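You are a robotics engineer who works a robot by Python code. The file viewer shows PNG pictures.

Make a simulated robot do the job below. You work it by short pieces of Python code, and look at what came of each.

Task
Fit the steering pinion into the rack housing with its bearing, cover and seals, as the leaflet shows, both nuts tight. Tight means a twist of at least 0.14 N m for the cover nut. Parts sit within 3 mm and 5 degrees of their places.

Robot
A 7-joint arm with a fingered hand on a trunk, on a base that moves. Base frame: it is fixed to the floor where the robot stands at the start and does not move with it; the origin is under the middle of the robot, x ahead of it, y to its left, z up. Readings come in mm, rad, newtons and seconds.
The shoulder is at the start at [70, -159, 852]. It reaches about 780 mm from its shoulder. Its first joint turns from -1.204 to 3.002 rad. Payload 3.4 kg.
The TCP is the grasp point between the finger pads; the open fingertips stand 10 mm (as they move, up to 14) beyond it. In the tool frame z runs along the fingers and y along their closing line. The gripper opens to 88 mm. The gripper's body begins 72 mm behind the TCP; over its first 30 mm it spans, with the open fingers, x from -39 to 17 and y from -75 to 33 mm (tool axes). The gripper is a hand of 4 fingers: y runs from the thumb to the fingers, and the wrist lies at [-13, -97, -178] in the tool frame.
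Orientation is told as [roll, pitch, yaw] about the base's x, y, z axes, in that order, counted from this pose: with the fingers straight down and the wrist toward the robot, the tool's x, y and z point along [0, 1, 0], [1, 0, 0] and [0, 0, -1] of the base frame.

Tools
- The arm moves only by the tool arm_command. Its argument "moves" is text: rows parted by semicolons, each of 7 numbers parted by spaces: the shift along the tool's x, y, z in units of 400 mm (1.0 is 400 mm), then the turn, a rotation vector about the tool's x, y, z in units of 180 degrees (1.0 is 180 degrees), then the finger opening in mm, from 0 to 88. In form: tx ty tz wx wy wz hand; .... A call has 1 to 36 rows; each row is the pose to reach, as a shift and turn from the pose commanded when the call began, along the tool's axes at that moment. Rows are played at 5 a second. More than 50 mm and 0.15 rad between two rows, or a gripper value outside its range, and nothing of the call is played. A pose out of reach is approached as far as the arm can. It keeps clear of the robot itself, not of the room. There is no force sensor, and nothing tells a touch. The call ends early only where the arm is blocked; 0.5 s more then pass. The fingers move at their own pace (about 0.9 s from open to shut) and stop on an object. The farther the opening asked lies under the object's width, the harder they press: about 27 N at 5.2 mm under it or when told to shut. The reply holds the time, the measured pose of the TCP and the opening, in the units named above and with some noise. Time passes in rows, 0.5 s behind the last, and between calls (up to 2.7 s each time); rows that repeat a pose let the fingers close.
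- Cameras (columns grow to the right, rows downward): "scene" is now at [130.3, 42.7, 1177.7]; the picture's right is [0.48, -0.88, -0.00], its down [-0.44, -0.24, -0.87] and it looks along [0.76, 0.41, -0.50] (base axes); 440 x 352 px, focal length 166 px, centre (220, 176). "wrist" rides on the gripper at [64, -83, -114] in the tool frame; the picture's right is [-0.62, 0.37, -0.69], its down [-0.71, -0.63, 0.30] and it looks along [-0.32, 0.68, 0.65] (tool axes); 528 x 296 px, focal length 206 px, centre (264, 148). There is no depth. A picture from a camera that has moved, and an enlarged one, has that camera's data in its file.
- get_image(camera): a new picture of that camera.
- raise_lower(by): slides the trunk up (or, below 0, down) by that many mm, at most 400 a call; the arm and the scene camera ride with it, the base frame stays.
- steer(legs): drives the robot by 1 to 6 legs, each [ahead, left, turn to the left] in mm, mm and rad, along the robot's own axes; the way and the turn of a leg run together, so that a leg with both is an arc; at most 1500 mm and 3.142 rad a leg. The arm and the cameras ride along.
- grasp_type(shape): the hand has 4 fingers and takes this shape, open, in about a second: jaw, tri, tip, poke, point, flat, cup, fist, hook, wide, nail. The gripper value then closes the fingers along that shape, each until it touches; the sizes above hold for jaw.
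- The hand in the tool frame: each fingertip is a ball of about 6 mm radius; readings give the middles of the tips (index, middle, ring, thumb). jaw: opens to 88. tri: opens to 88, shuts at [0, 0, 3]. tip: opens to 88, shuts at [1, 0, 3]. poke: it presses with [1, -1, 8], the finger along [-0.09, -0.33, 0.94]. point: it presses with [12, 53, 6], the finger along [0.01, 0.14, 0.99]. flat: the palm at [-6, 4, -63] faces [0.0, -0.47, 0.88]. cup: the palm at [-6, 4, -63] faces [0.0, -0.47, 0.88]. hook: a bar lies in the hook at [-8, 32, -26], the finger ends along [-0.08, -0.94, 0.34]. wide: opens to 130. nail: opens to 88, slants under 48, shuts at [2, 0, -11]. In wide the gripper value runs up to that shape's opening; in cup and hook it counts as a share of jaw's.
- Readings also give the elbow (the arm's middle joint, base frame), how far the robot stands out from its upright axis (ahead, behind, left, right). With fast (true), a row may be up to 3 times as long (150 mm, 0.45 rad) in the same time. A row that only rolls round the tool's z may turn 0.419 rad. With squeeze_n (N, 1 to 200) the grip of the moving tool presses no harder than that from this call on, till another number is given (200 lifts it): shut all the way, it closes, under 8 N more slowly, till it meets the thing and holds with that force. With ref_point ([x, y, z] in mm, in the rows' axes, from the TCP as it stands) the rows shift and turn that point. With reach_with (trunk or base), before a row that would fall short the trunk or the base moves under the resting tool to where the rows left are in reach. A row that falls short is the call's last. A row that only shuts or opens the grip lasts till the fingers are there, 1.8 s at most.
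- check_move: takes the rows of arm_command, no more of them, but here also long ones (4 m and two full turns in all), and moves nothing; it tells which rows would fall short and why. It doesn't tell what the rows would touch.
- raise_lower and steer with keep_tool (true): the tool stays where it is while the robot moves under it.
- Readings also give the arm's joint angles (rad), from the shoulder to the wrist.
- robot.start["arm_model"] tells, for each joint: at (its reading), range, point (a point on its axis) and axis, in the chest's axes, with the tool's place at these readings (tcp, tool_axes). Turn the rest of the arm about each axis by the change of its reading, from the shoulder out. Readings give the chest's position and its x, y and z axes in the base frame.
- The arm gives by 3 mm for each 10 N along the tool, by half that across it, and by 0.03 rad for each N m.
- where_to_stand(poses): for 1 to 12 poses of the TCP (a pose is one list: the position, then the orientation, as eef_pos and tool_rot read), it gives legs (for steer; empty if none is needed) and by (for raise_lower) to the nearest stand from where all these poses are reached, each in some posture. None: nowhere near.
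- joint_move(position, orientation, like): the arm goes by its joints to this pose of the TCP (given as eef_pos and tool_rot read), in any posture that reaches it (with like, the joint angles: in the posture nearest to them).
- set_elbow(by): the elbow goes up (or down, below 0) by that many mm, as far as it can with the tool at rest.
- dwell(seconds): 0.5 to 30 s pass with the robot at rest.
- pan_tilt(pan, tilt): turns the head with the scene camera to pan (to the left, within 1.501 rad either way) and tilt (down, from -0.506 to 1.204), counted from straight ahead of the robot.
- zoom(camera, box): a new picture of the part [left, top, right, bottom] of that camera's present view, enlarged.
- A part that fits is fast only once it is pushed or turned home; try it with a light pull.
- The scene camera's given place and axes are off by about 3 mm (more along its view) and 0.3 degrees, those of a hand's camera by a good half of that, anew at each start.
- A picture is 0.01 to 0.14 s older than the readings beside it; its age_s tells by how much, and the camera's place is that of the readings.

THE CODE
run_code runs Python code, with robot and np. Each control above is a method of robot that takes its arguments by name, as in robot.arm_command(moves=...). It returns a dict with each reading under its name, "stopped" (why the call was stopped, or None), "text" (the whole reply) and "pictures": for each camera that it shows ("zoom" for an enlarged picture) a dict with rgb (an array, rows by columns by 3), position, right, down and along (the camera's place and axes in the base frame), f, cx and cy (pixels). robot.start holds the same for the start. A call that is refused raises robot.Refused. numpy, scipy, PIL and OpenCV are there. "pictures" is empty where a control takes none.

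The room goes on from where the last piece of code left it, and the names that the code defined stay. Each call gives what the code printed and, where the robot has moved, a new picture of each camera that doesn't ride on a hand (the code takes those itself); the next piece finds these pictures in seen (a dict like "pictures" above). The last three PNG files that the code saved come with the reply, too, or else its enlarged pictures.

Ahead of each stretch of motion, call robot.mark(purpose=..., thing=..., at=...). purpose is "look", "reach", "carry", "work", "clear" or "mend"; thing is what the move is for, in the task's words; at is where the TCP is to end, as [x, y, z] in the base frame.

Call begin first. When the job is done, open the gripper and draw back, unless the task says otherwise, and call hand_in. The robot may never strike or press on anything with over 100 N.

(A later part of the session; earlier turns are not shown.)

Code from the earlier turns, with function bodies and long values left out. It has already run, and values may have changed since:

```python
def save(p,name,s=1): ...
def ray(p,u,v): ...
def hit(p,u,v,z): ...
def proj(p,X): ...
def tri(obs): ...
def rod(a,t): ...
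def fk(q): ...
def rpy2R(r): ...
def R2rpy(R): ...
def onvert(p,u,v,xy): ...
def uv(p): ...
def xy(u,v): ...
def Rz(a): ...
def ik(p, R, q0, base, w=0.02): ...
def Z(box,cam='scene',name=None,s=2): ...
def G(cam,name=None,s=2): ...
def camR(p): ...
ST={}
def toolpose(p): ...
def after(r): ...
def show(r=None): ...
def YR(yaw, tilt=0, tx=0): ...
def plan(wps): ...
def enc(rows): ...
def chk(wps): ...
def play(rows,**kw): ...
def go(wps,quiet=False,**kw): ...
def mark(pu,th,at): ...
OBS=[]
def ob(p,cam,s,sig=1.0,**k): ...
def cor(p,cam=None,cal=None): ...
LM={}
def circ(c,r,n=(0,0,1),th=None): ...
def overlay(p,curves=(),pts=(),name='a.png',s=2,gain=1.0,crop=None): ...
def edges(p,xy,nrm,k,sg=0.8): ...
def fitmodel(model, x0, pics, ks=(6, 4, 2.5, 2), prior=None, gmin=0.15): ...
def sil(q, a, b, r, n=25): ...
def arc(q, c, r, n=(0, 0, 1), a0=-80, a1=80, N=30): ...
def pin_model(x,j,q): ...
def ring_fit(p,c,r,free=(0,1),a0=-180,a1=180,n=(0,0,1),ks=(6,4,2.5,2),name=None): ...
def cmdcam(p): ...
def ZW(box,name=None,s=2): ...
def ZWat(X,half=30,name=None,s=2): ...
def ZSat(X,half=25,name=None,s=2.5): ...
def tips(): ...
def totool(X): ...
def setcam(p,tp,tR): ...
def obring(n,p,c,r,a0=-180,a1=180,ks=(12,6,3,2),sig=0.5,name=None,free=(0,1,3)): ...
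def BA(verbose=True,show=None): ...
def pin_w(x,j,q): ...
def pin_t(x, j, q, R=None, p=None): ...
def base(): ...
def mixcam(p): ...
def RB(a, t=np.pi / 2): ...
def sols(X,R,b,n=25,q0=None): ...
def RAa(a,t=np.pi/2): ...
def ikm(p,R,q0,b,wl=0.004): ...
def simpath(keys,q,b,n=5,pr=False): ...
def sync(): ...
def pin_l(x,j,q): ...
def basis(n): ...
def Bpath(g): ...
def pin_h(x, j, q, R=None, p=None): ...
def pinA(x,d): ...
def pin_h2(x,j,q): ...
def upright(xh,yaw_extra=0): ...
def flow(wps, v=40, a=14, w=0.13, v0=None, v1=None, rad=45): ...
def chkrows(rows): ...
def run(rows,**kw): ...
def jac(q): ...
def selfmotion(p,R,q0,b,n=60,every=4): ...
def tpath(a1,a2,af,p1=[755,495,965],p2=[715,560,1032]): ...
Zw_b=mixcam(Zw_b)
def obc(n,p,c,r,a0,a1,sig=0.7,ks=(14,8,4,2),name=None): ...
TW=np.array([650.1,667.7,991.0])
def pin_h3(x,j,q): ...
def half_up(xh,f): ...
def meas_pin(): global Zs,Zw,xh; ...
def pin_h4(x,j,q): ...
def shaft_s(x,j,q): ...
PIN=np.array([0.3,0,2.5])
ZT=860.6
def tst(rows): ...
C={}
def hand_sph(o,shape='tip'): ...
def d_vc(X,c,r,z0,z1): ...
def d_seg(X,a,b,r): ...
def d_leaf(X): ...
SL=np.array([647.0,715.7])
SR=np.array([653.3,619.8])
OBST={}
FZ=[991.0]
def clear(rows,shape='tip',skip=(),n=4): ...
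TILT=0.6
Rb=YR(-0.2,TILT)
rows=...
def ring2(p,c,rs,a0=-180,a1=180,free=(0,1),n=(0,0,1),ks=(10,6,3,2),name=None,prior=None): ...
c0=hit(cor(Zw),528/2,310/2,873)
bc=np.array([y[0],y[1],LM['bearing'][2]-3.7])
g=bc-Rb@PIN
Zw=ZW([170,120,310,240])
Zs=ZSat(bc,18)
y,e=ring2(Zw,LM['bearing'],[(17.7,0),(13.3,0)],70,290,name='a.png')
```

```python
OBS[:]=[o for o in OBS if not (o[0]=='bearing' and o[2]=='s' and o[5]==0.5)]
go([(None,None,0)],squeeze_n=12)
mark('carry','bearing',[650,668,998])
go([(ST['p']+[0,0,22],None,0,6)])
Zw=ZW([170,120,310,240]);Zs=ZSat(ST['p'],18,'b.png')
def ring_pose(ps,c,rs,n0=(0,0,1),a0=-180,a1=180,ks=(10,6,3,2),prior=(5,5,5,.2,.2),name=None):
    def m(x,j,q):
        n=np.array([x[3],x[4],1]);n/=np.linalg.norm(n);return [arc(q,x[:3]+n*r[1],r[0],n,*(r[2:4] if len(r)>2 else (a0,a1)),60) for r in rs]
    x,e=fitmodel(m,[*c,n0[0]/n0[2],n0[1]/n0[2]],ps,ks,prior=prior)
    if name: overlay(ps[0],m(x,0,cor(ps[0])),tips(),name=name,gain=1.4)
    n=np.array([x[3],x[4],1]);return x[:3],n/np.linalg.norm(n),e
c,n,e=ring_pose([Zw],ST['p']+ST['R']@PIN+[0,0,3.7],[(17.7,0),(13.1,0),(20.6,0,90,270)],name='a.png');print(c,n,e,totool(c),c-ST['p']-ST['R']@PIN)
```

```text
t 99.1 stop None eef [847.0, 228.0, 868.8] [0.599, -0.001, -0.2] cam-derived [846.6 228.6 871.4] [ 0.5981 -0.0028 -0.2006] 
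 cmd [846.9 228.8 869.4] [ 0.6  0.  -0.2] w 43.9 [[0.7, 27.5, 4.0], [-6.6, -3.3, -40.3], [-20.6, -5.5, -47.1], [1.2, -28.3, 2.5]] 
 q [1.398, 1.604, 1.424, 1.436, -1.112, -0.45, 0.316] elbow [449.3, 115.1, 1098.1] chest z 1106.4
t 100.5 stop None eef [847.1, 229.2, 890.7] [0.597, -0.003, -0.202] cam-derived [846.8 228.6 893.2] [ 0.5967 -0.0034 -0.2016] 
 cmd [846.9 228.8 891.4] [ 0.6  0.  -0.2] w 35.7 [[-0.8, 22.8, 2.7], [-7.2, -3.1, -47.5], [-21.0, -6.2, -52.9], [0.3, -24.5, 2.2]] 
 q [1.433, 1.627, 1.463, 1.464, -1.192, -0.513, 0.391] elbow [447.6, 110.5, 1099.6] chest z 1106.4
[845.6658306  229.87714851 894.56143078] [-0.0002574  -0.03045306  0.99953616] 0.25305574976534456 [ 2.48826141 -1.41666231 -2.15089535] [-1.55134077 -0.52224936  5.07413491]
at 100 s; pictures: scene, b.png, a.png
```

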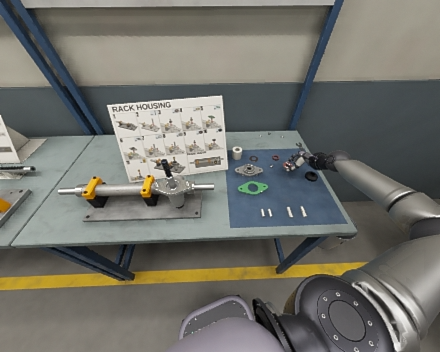

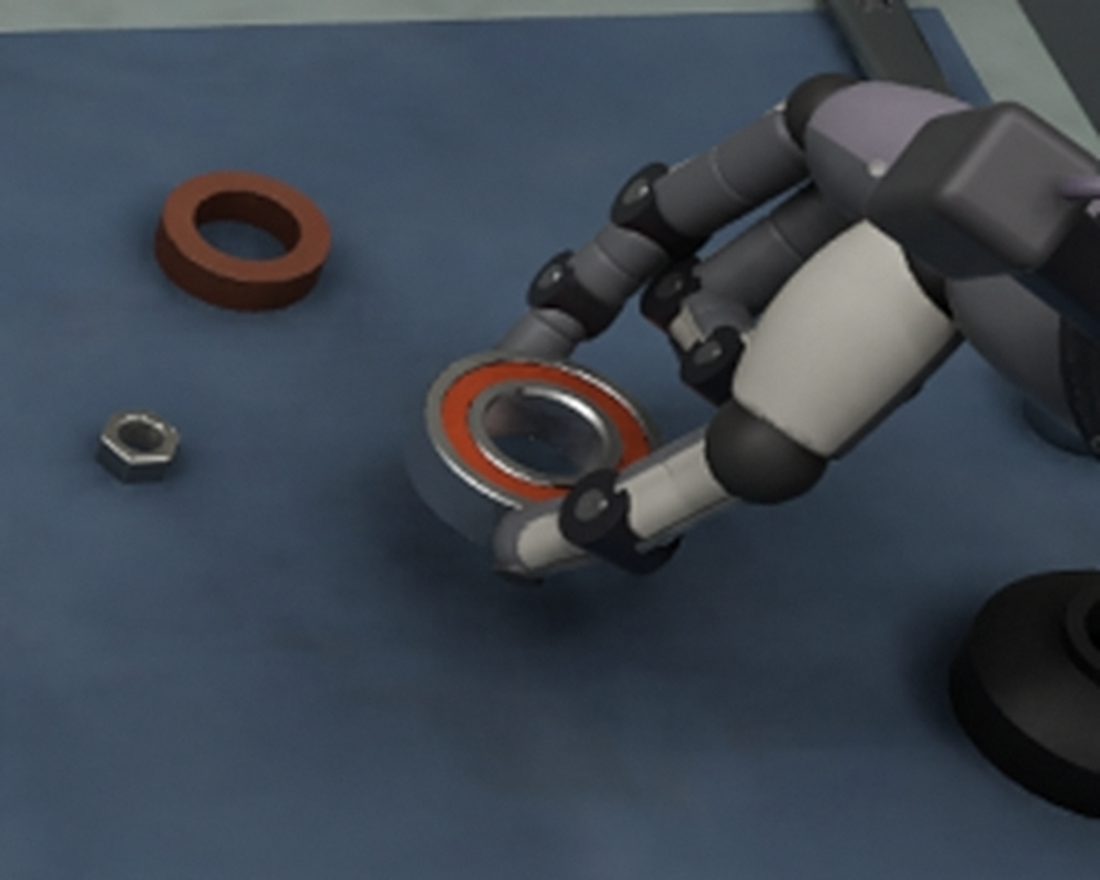

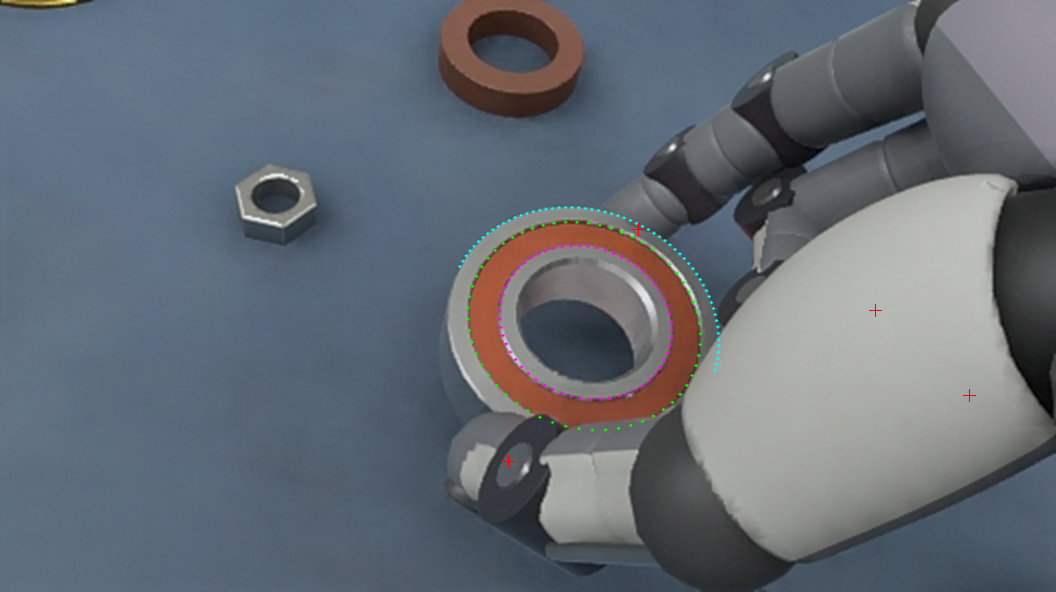

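```python
rsB=[(17.7,0),(13.1,0),(20.6,0,90,270)]
for n0 in ((0,-0.2,1),(0,-0.1,1),(0.05,-0.3,1)):
    c_,n,e=ring_pose([Zw],c,rsB,n0,ks=(6,4,3,2),prior=(5,5,5,.5,.5),name='a.png');print(c_.round(2),n.round(3),e)
    c_,n,e=ring_pose([Zw,Zs],c_,rsB,n,ks=(6,4,3,2),prior=(5,5,5,.5,.5));print('  ',c_.round(2),n.round(3),e)
overlay(Zs,[circ(c_,17.7,n),circ(c_,13.1,n),circ(c_-12*n,21,n)],tips(),name='b.png',s=2.5,gain=1.4);
overlay(Zw,[circ(c_,17.7,n),circ(c_,13.1,n),circ(c_-12*n,10.3,n)],tips(),name='a.png',gain=1.4);
```

```text
[845.65 229.88 894.6 ] [ 0.    -0.031  1.   ] 0.25330980969262057
   [847.25 230.04 892.14] [-0.031 -0.025  0.999] 0.4821698421052221
[845.65 229.86 894.59] [ 0.001 -0.031  1.   ] 0.2527790245575764
   [847.26 230.03 892.13] [-0.032 -0.025  0.999] 0.4846981751709367
[852.16 230.74 884.1 ] [-0.112 -0.076  0.991] 0.46117930774728455
   [851.93 230.65 884.31] [-0.104 -0.107  0.989] 0.5217635872391815
at 100 s; pictures: b.png, a.png
```

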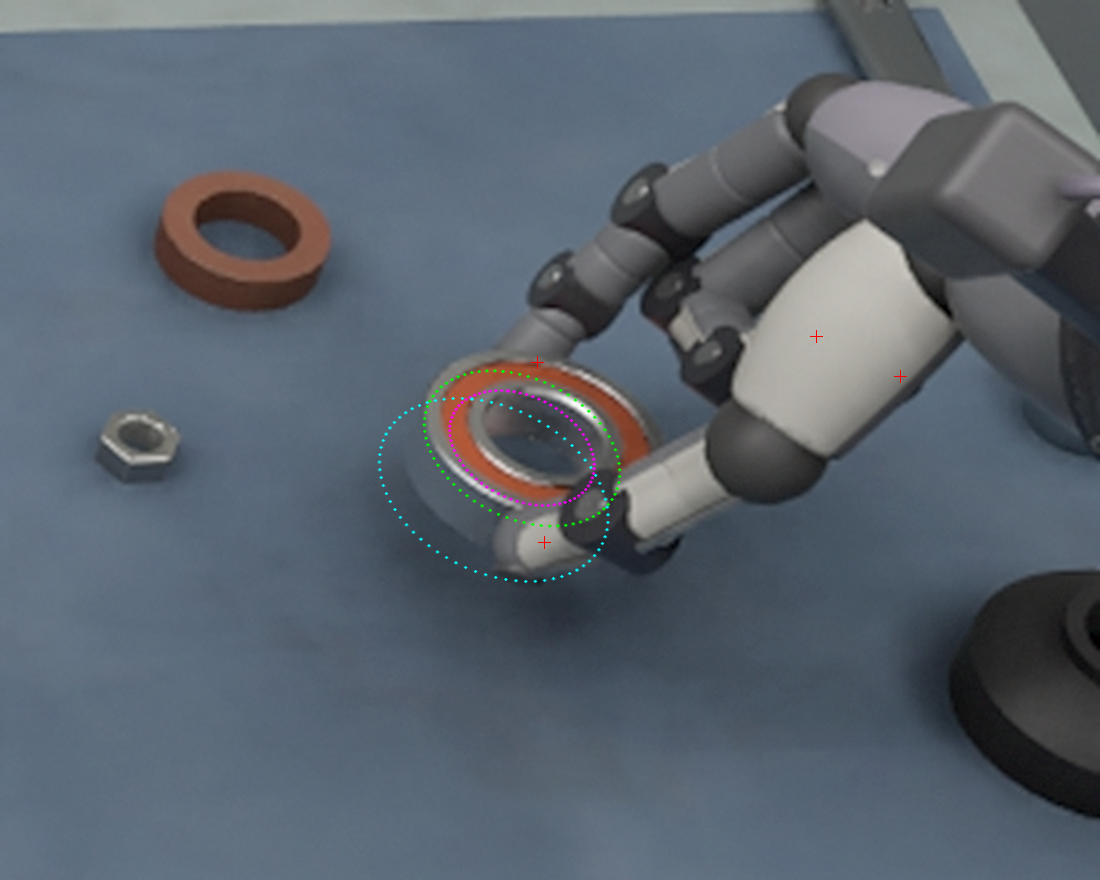

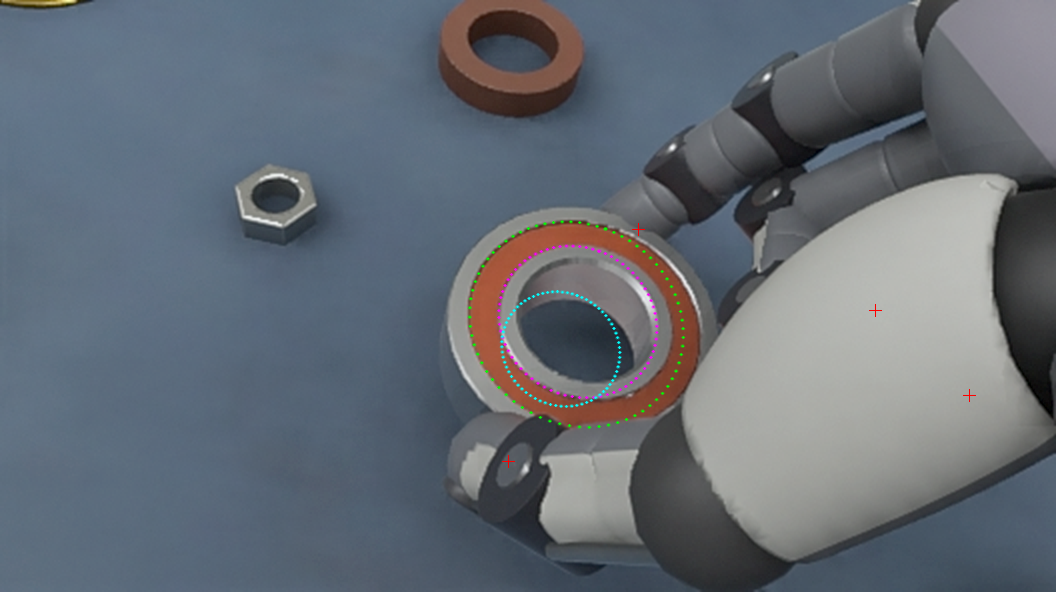

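```python
c_,n,e=ring_pose([Zw],c,rsB+[(10.3,-12,130,230)],(0,-0.03,1),ks=(4,3,2),prior=(5,5,5,.5,.5),name='c.png');print(c_.round(2),n.round(3),e)
ct=totool(c_);nt=ST['R'].T@n
def level(R,nt,f=1.0):
    n=R@nt;k=np.cross(n,[0,0,1.]);s=np.linalg.norm(k);return rod(k/s,f*np.arcsin(s))@R
TW=np.array([650.3,668.3,990.0]);TOPZ=1098.0
Rt_=level(YR(0.62,TILT),nt)
wp=[([835,250,950],YR(-0.1,TILT),0),([720,520,1120],YR(0.4,TILT),0),(np.array([655,655,1135])-Rt_@ct,Rt_,0),(np.array([*TW[:2],1122])-Rt_@ct,Rt_,0)]
rows=flow(wp,v=32,a=6,w=0.1)
print(clear(rows))
if chkrows(rows+[(rows[-1][0]-[0,0,d],Rt_,0) for d in (40,80,120)]):
    run(rows)
    Zw=ZW([150,115,310,260]);Zs=ZSat([*TW[:2],1090],30,'b.png')
    c_,n,e=ring_pose([Zw],ST['p']+ST['R']@ct,rsB,ST['R']@nt,ks=(8,4,3,2));print(c_.round(2),n.round(3),e,totool(c_)-ct)
    overlay(Zw,[circ(c_,17.7,n),circ([*TW[:2],TOPZ],8.4),circ(TW,21)],[LM['sL'],LM['sR']],name='a.png',gain=1.4)
```

```text
[846.34 229.87 893.51] [-0.02  -0.03   0.999] 0.2343524079853614
[(12.9, 'shaft', 'itip', 22), (28.8, 'table', 'itip', 0), (45.4, 'boot', 'ring', 0), (100.0, 'cover', 'ttip', 1)]
26 every row is in reach
t 106.0 stop None eef [651.4, 667.2, 1119.2] [0.572, 0.012, 0.617] cam-derived [ 651.2  667.5 1121.3] [0.5688 0.0113 0.6195] 
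 cmd [ 651.5  667.9 1119.9] [0.5664 0.014  0.6198] w 35.7 [[-0.8, 22.8, 2.7], [-7.2, -1.6, -49.4], [-20.7, -4.5, -55.1], [0.3, -24.5, 2.2]] 
 q [1.813, 0.873, 1.798, 1.902, -1.47, -1.101, 1.077] elbow [581.0, 257.0, 1161.4] chest z 1106.2
[ 649.57  667.83 1123.67] [0.023 0.003 1.   ] 0.24581362681252703 [ 0.92426627 -0.88751157 -1.37277379]
at 106 s; pictures: scene, c.png, b.png, a.png
```

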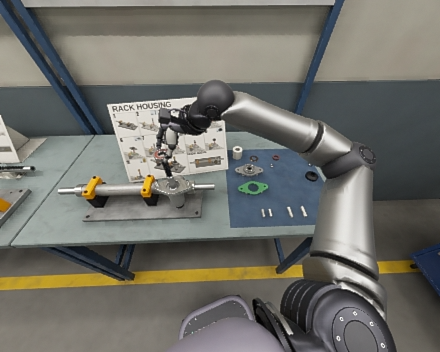

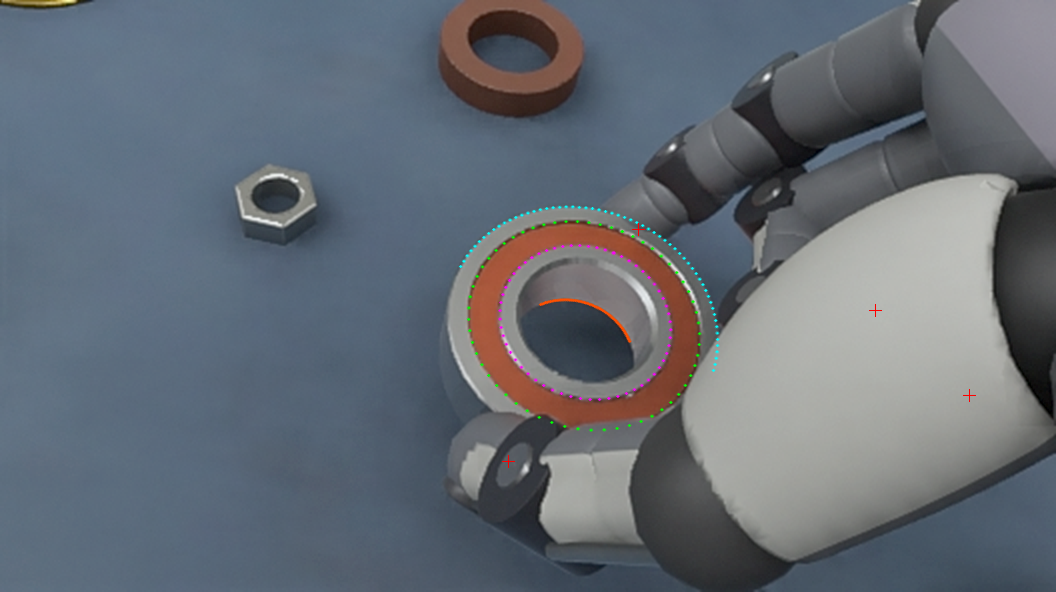

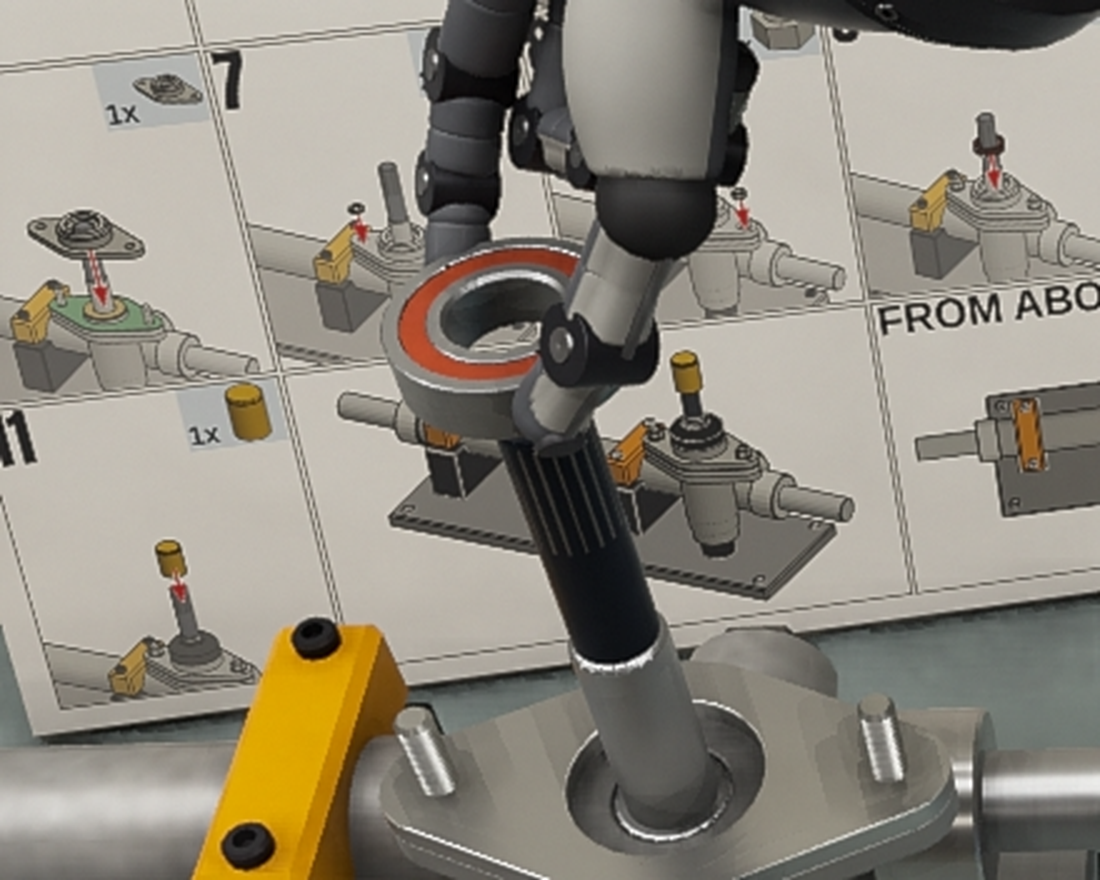

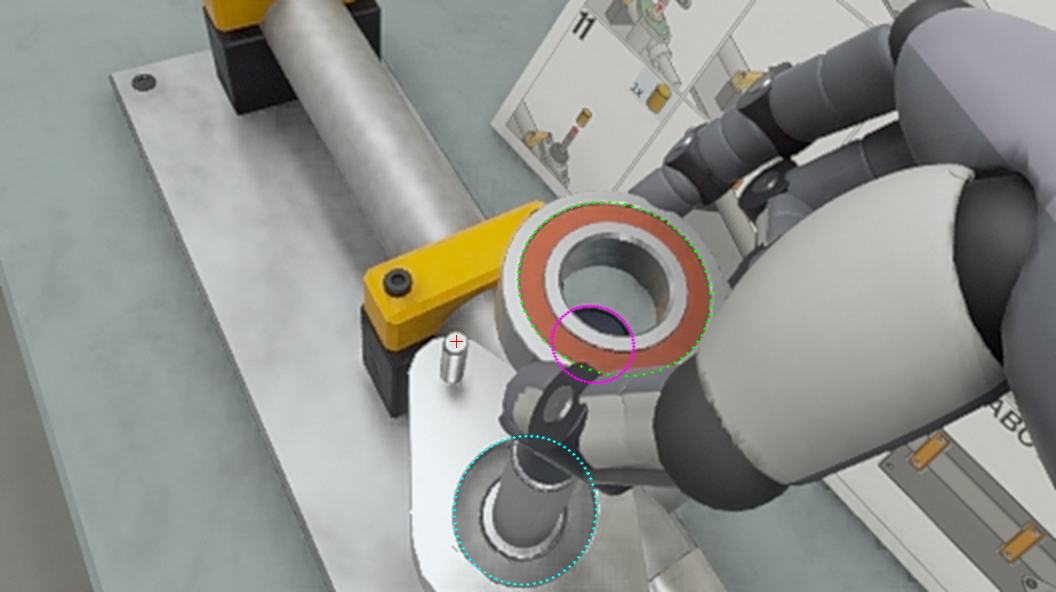

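```python
print(ct)
def down(dzs,o=None):
    p=ST['p'].copy();return [(p-[0,0,d],ST['R'],ST['o'] if o is None else o) for d in dzs]
run(down([4,8,11,14,17,21,27,35,45,55,63,68,70]))
Zw=ZW([170,120,310,250]);Zs=ZSat([*TW[:2],1050],24,'b.png')
c_,n,e=ring_pose([Zw],ST['p']+ST['R']@ct,[(17.7,0,-110,110),(13.1,0,-110,110)],ST['R']@nt,ks=(8,4,3,2),prior=(3,3,.5,.1,.1));print(c_.round(2),n.round(3),e,totool(c_)-ct)
overlay(Zw,[circ(c_,17.7,n),circ([*TW[:2],TOPZ],8.4),circ(TW,21)]+sil(cor(Zw),[*TW[:2],1060],[*TW[:2],1095],8.45),[LM['sL'],LM['sR']],name='a.png',gain=1.4);
```

```text
[ 2.00167048 -0.75399155 -1.2062051 ]
t 109.0 stop None eef [651.4, 668.1, 1048.7] [0.572, 0.012, 0.617] cam-derived [ 650.7  668.9 1049.7] [0.5716 0.0129 0.618 ] 
 cmd [ 651.5  667.9 1049.9] [0.5664 0.014  0.6198] w 35.7 [[-0.8, 22.8, 2.7], [-7.2, -1.6, -49.4], [-20.7, -4.5, -55.1], [0.3, -24.5, 2.2]] 
 q [1.693, 0.929, 1.716, 2.007, -1.613, -0.96, 1.114] elbow [582.0, 242.5, 1134.9] chest z 1106.0
[ 649.39  667.6  1053.99] [0.03  0.012 0.999] 0.24083243452637504 [ 1.02518102 -1.17080681 -1.68340076]
at 109 s; pictures: scene, b.png, a.png
```

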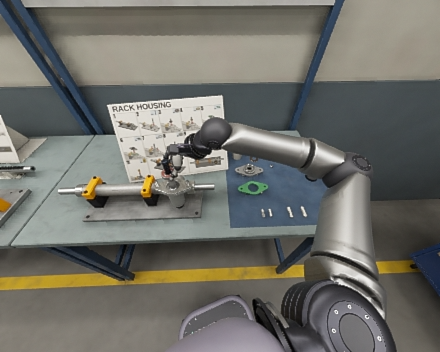

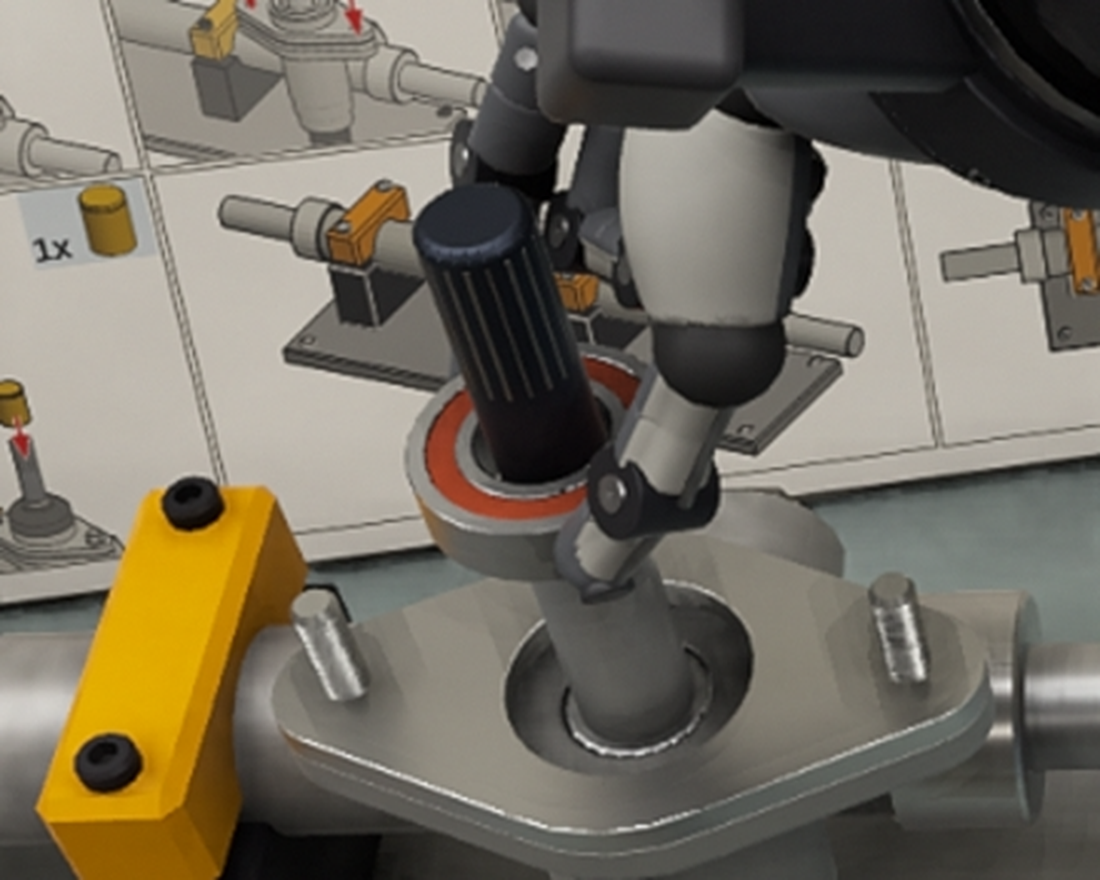

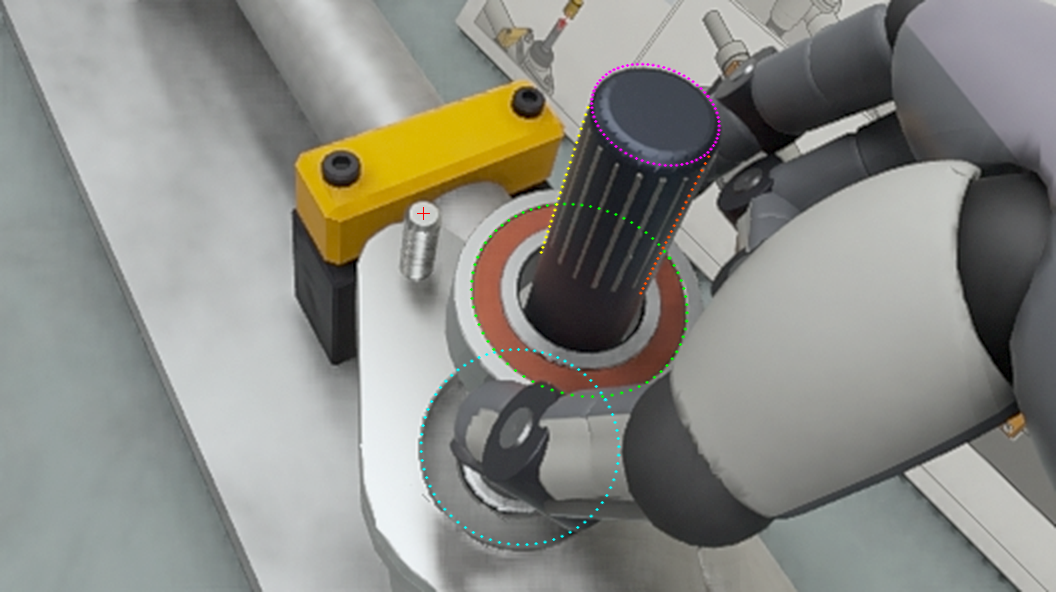

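```python
H=np.array([-np.sin(0.62),np.cos(0.62),0]);Yv=np.array([np.cos(0.62),np.sin(0.62),0])
p=ST['p']-0.6*H
run([(p-[0,0,d],ST['R'],0) for d in (1,3,5,7,9,12,16,21,27,34,41,46,49,50.5)])
Zw=ZW([170,120,310,250]);Zs=ZSat([*TW[:2],1020],22,'b.png')
c_,n,e=ring_pose([Zw],ST['p']+ST['R']@ct,[(17.7,0,-110,110),(13.1,0,-110,110)],ST['R']@nt,ks=(8,4,3,2),prior=(3,3,.5,.1,.1));print(c_.round(2),n.round(3),e,totool(c_)-ct)
overlay(Zw,[circ(c_,17.7,n),circ([*TW[:2],TOPZ],8.4),circ(TW,21)],[LM['sL'],LM['sR']],name='a.png',gain=1.4);
```

```text
t 112.4 stop None eef [651.1, 666.6, 1000.7] [0.572, 0.01, 0.617] cam-derived [ 650.9  667.8 1000.5] [0.5688 0.0102 0.6178] 
 cmd [651.8 667.4 999.4] [0.5664 0.014  0.6198] w 35.6 [[-0.8, 22.8, 2.7], [-7.2, -1.6, -49.4], [-20.7, -4.5, -55.1], [0.9, -25.4, 3.1]] 
 q [1.607, 0.953, 1.658, 2.047, -1.726, -0.867, 1.136] elbow [579.0, 236.4, 1113.9] chest z 1105.8
[ 649.58  667.21 1003.48] [0.023 0.005 1.   ] 0.2280614481489475 [ 1.16036417 -1.24641411 -1.58361008]
at 112 s; pictures: scene, b.png, a.png
```

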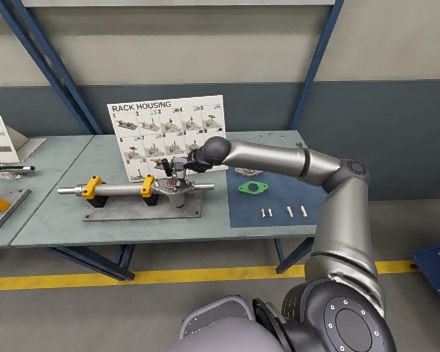

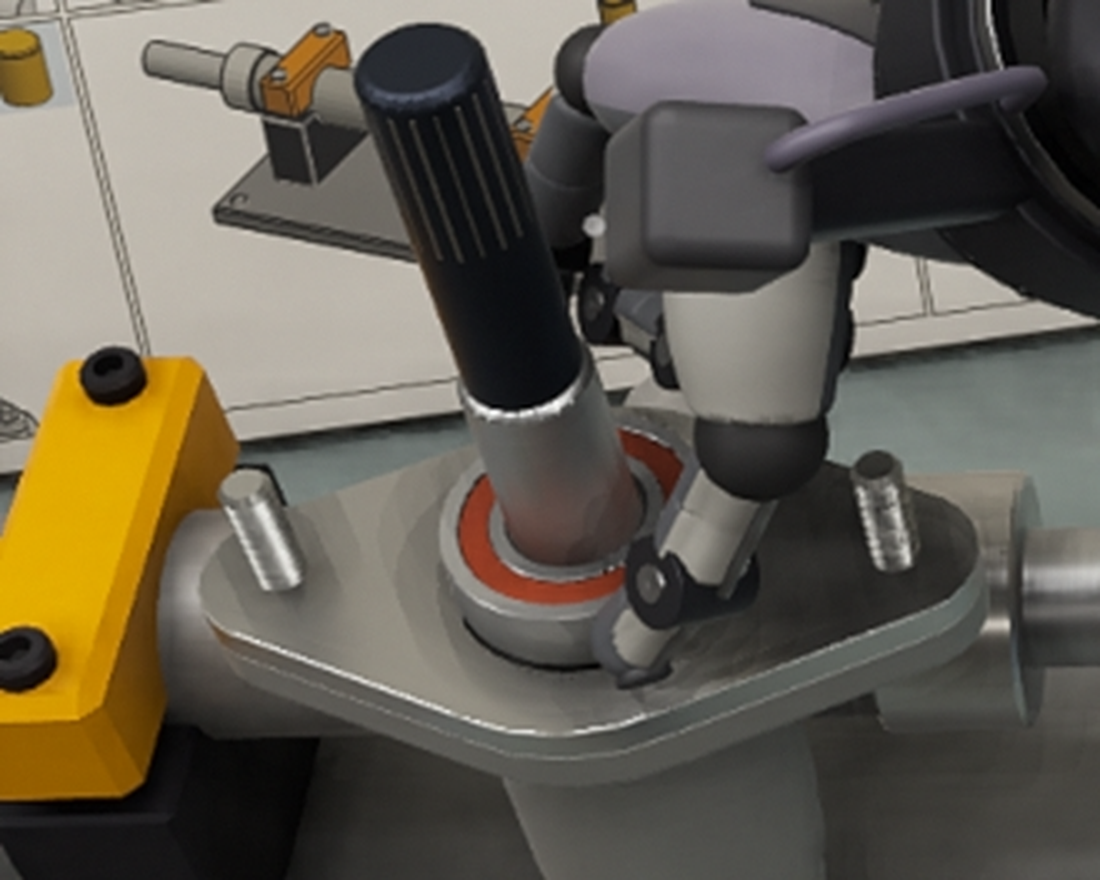

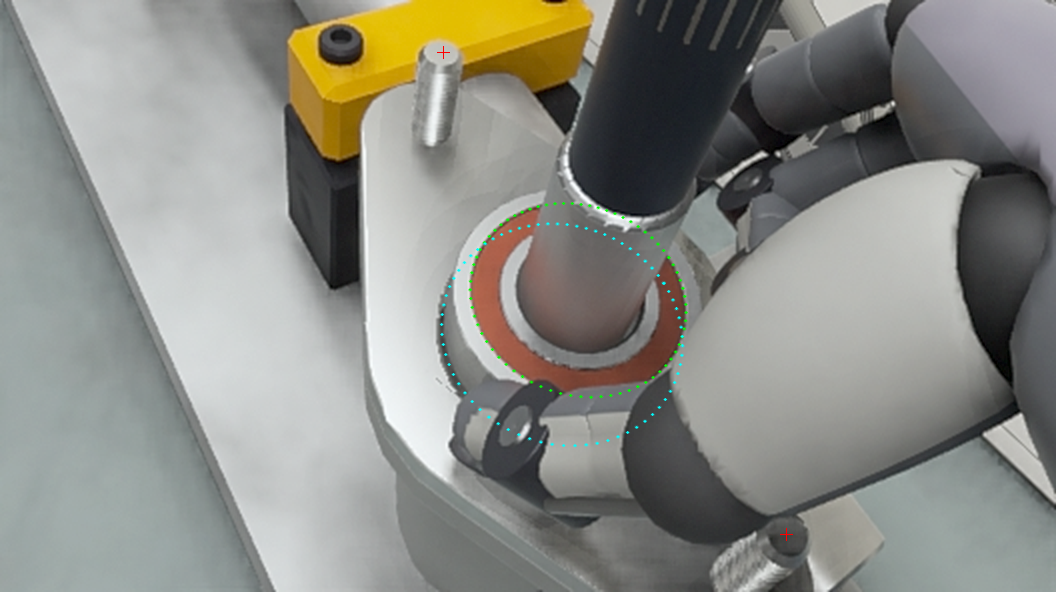

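```python
p=ST['p'].copy();R=ST['R']
mark('work','bearing (press home)',p)
run([(p+[0,0,0.5],R,48),(p+[0,0,1],R,48),(p+[0,0,1],R,48),(p+[0,0,8],R,48),(p+[0,0,14],R,44),(p+[0,0,15],R,27),(p+[0,0,15],R,27)])
Zw=ZW([170,120,310,250]);Zs=ZSat([*TW[:2],1010],20,'b.png')
def bz(ps,z0,rs,free=(2,),a0=-110,a1=110):
    return ring2(ps,[*TW[:2],z0],rs,a0,a1,free=free,ks=(8,4,3,2))
for z0 in (996,1002): print(bz([Zs],z0,[(17.7,0),(13.1,0)]),bz([Zw],z0,[(17.7,0),(13.1,0)]))
overlay(Zw,[circ([*TW[:2],996.5],17.7),circ(TW,21)],tips(),name='a.png',gain=1.4);
```

```text
t 115.2 stop None eef [650.8, 668.1, 1013.7] [0.572, 0.012, 0.617] cam-derived [ 651.6  666.8 1014.6] [0.5689 0.0131 0.6167] 
 cmd [ 651.8  667.4 1014.4] [0.5664 0.014  0.6198] w 29.5 [[0.4, 18.3, 2.7], [-6.1, -3.5, -40.0], [-21.0, -6.3, -46.6], [-0.4, -21.0, 2.0]] 
 q [1.639, 0.949, 1.669, 2.04, -1.689, -0.892, 1.131] elbow [580.1, 239.3, 1118.9] chest z 1105.7
(array([650.3       , 668.3       , 996.44750265]), 0.6228525478748791) (array([650.3       , 668.3       , 999.15182365]), 0.2809013622413211)
(array([ 650.3       ,  668.3       , 1000.32256547]), 0.6634903987895158) (array([650.3       , 668.3       , 999.15954668]), 0.28491475225062557)
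at 115 s; pictures: scene, b.png, a.png
```

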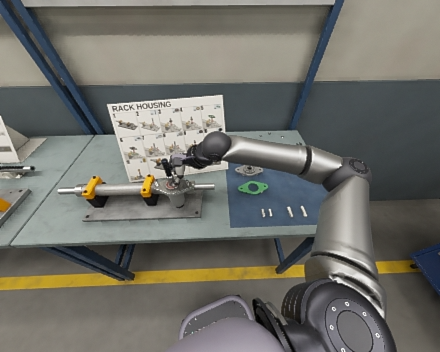

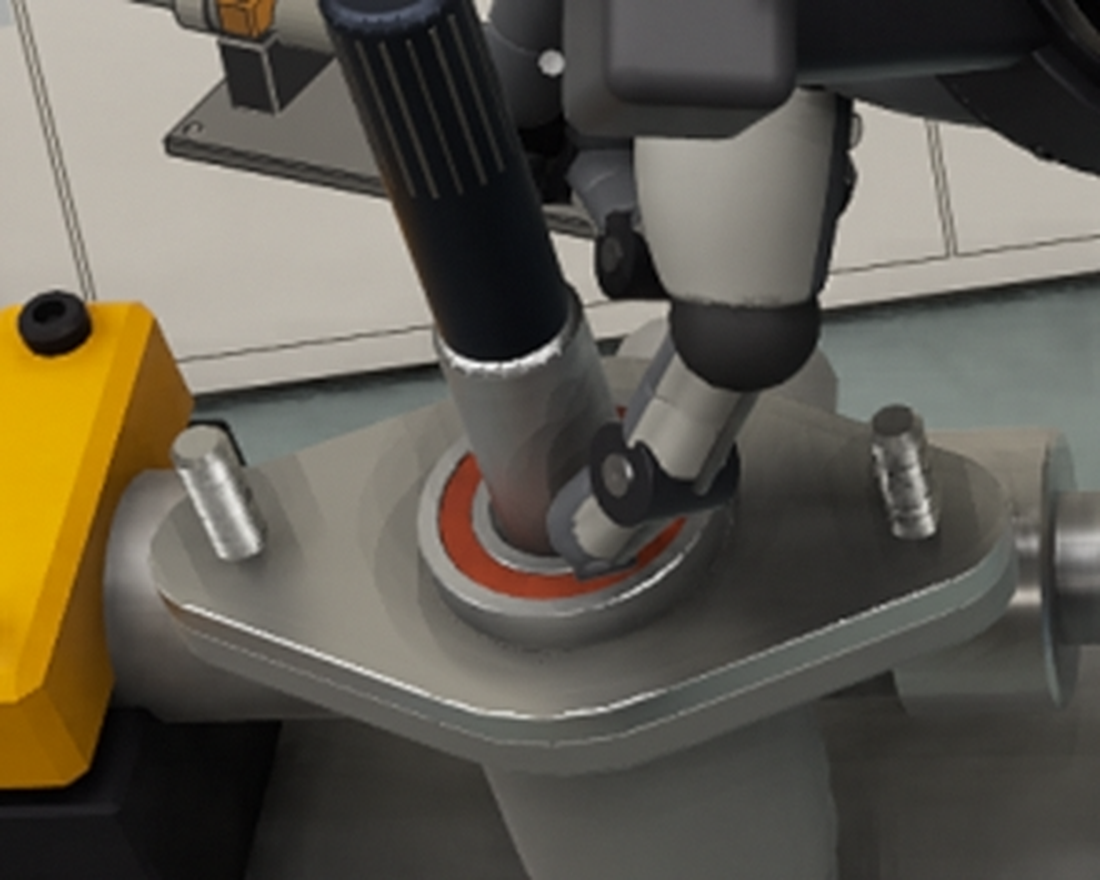

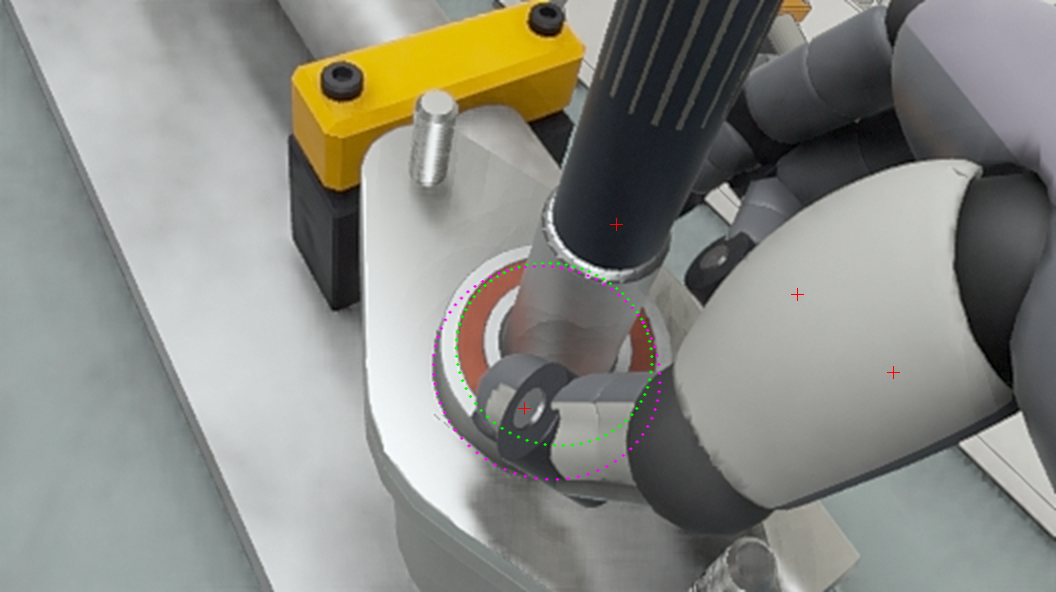

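```python
p=ST['p'].copy();R=ST['R'];Zs_before=Zs
run([(np.array([p[0],p[1],z]),R,24) for z in (1012,1009,1006,1003,1000,997.5,997,997)])
Zs=ZSat([*TW[:2],1010],20,'a.png')
def side_h(p,r,z0,zf=None):
    # heights of a round part's near top edge and of the flange's near edge, in one picture
    q=cor(p);y,e=ring2(p,[*TW[:2],z0],[(r,0)],-100,-10,free=(2,),ks=(4,3,2));return round(y[2],2),round(e,2)
for p_ in (Zs_before,Zs): print([side_h(p_,17.7,z) for z in (996,997.5,999)])
```

```text
t 117.4 stop None eef [653.6, 665.4, 1004.7] [0.572, 0.009, 0.618] cam-derived [ 652.7  667.3 1003.2] [0.5728 0.0099 0.6184] 
 cmd [651.8 667.4 997. ] [0.5664 0.014  0.6198] w 25.9 [[1.6, 18.0, 2.4], [-7.2, -3.6, -41.0], [-21.4, -7.0, -47.8], [3.6, -16.0, 1.6]] 
 q [1.625, 0.949, 1.649, 2.033, -1.703, -0.869, 1.122] elbow [579.6, 240.5, 1118.6] chest z 1104.9
[(np.float64(996.47), 0.52), (np.float64(996.48), 0.52), (np.float64(996.48), 0.57)]
[(np.float64(995.37), 0.51), (np.float64(995.36), 0.48), (np.float64(997.3), 0.75)]
at 117 s; pictures: scene, a.png
```

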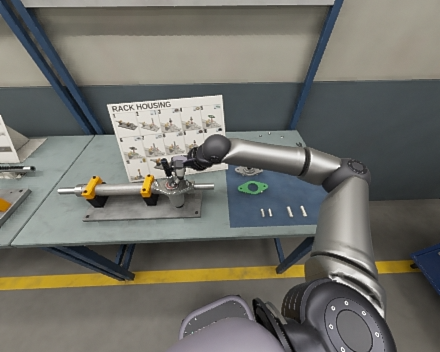

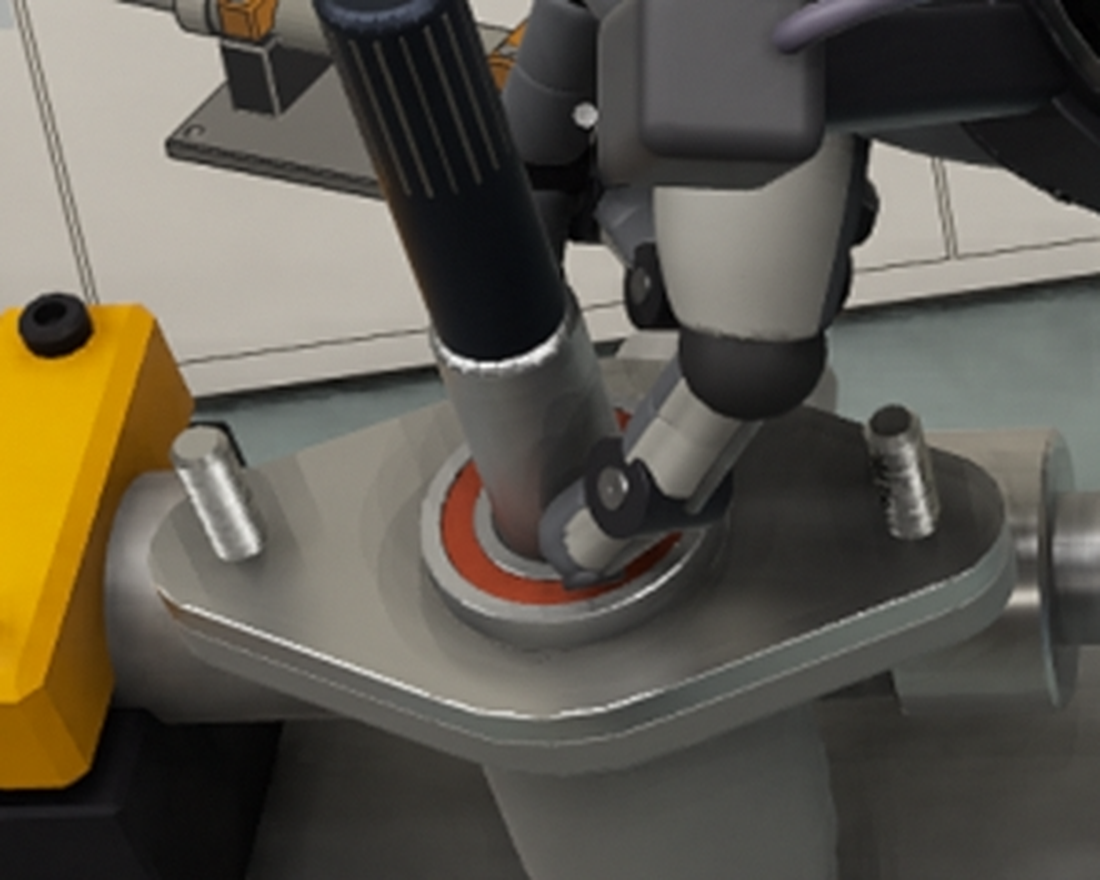

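```python
y,e=ring_fit(Zw_b,[649.9,668.5,990],21.0,(0,1,2),ks=(8,4,2));print('rim',y,e)
for d in (4,5,6,7):
    y2,e=ring_fit(Zw_b,[y[0],y[1],y[2]-d],21.0,(2,),130,230,ks=(6,4,2));print(d,round(y[2]-y2[2],2),e)
overlay(Zw_b,[circ(y[:3],21),circ(y2[:3],21),circ(y2[:3],12.9)],name='a.png',gain=1.3)
# bearing's height over the flange, head camera
q=cor(Zs)
def zof(q,u,v,xy_):
    o,d=ray(q,u,v);return onvert(q,u,v,xy_)[2]
dirn=q['position'][:2]-TW[:2];dirn/=np.linalg.norm(dirn)
overlay(Zs,[circ([*TW[:2],995.4],17.7),circ([*TW[:2],995.4],20.6),circ([*TW[:2],989.3],21)],[LM['sL'],LM['sR']],name='b.png',s=2.5,gain=1.3);
```

```text
rim [649.63 667.82 989.64  21.  ] 0.28
4 3.66 0.14
5 5.91 0.01
6 5.91 0.0
7 5.91 0.0
at 117 s; pictures: a.png, b.png
```

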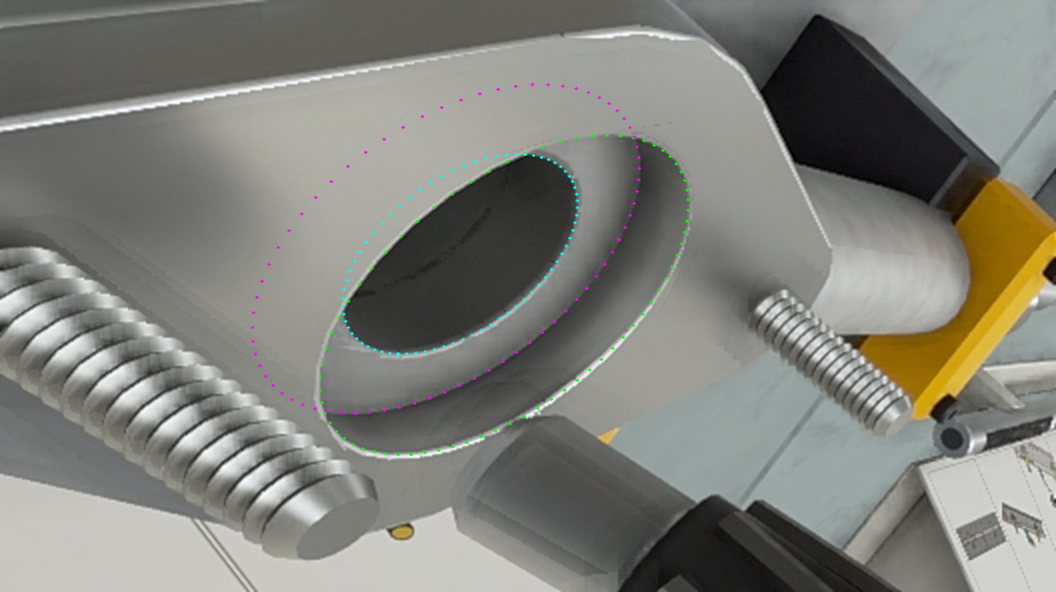

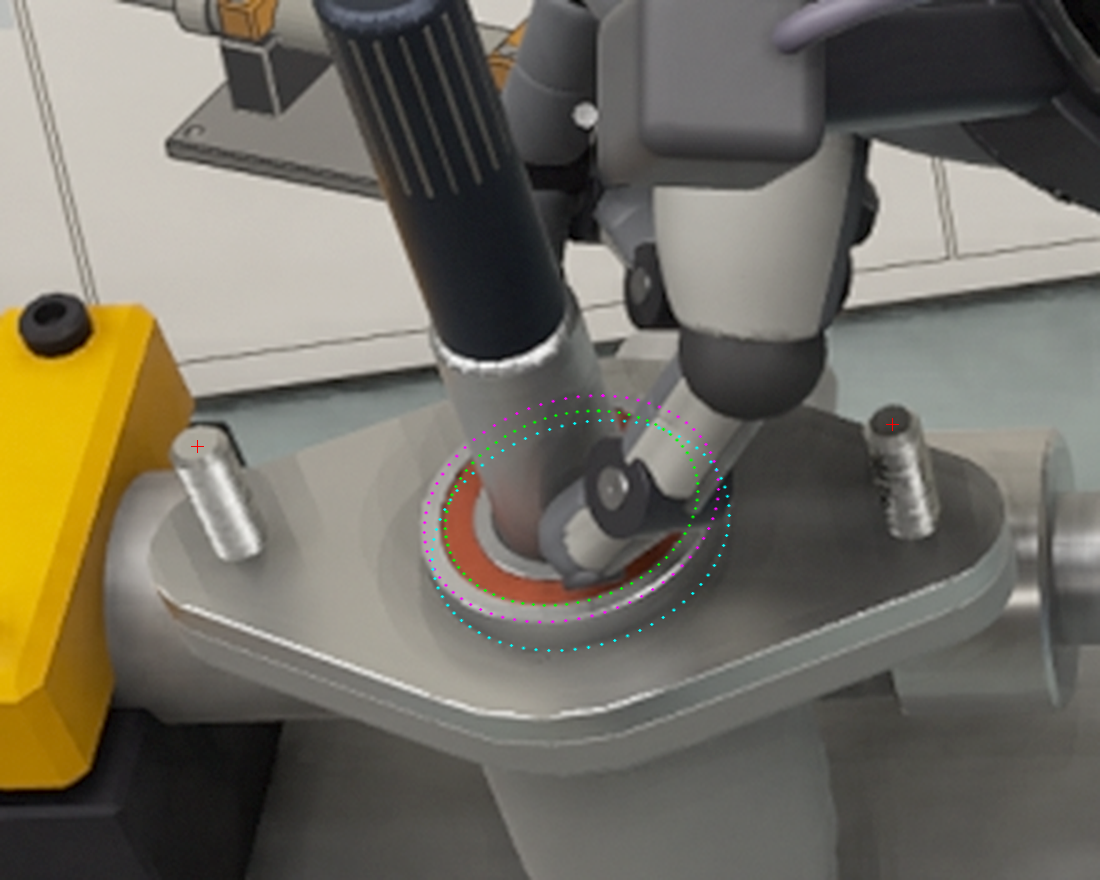

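```python
TW=np.array([650.1,668.3,989.5]);FZ[0]=989.5;ZT=859.6
p=ST['p'].copy();R=ST['R'];sh=LM['shim'].copy();Rs_=YR(0.0)
mark('clear','bearing',[690,590,1060])
rows=[(np.array([p[0],p[1],z]),R,o) for z,o in ((1003,24),(1010,30),(1018,36))]
p0,o0=ST['p'].copy(),ST['o'];ST['p'],ST['o']=rows[-1][0],36
rows+=flow([(np.array([p[0],p[1],1035])-45*H,R,44),([780,470,1010],YR(0.25,0.3),48),(sh+[-15,5,70],Rs_,48),(sh+[0,0,42],Rs_,48)],v=42,v0=14)
ST['p'],ST['o']=p0,o0
print(clear(rows[2:]))
mark('reach','shim',sh)
if chkrows(rows):
    run(rows)
    r=robot.grasp_type(shape='nail');after(r);ST['o']=r['gripper_width'];show(r)
    go([(sh+[0,0,30],None,47,8),(None,None,47),(None,None,47)])
    Zw=ZW([170,120,310,250]);Zs=ZSat(sh+[0,0,20],18)
    y,e=ring2(Zw,sh,[(10.65,0),(20.2,0)],90,270,ks=(12,8,4,2),name='a.png');print(y,e)
    overlay(Zs,[circ(sh,20.2)],tips(),name='b.png',s=2.5,gain=1.4)
    Zt=ZSat(TW+[0,0,15],18,'c.png')
```

```text
[(6.4, 'shaft', 'mid', 0), (13.0, 'studs', 'ttip', 2), (20.2, 'flange', 'itip', 0), (34.5, 'table', 'itip', 13)]
16 every row is in reach
t 121.2 stop None eef [923.4, 366.8, 902.8] [-0.002, 0.001, 0.001] cam-derived [924.5 365.3 903.4] [-0.0028 -0.      0.0005] 
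 cmd [922.9 365.  902.6] [0. 0. 0.] w 48.2 [[-0.1, 29.8, 3.3], [-6.8, -2.7, -39.7], [-21.2, -6.1, -46.3], [0.5, -30.6, 3.2]] 
 q [1.55, 1.044, 1.527, 1.253, -1.977, -0.99, 0.728] elbow [564.5, 217.0, 1099.7] chest z 1104.0
t 122.1 stop None eef [923.1, 367.0, 902.8] [0.0, -0.001, 0.001] cam-derived [924.3 365.5 903.4] [-0.0022 -0.0008  0.0004] 
 cmd [922.9 365.  902.6] [0. 0. 0.] w 78.9 [[0.1, 49.2, 2.0], [-6.8, -2.7, -39.7], [-21.2, -6.1, -46.3], [-0.4, -50.5, 0.9]] 
 q [1.55, 1.045, 1.527, 1.255, -1.977, -0.99, 0.73] elbow [568.7, 218.2, 1100.6] chest z 1104.1
t 123.5 stop None eef [922.9, 366.7, 889.7] [0.0, -0.001, 0.001] cam-derived [923.3 365.7 890.3] [-0.001  -0.0023  0.0009] 
 cmd [922.9 365.  890.6] [0. 0. 0.] w 50.0 [[0.0, 28.9, -9.2], [-6.8, -2.7, -39.7], [-20.7, -5.0, -47.2], [-0.3, -28.6, -8.6]] 
 q [1.531, 1.047, 1.511, 1.257, -1.986, -0.96, 0.745] elbow [567.1, 215.6, 1099.0] chest z 1104.1
[923.17839333 363.70654881 860.6117421 ] 0.26162480507123964
at 123 s; pictures: scene, a.png, b.png, c.png
```

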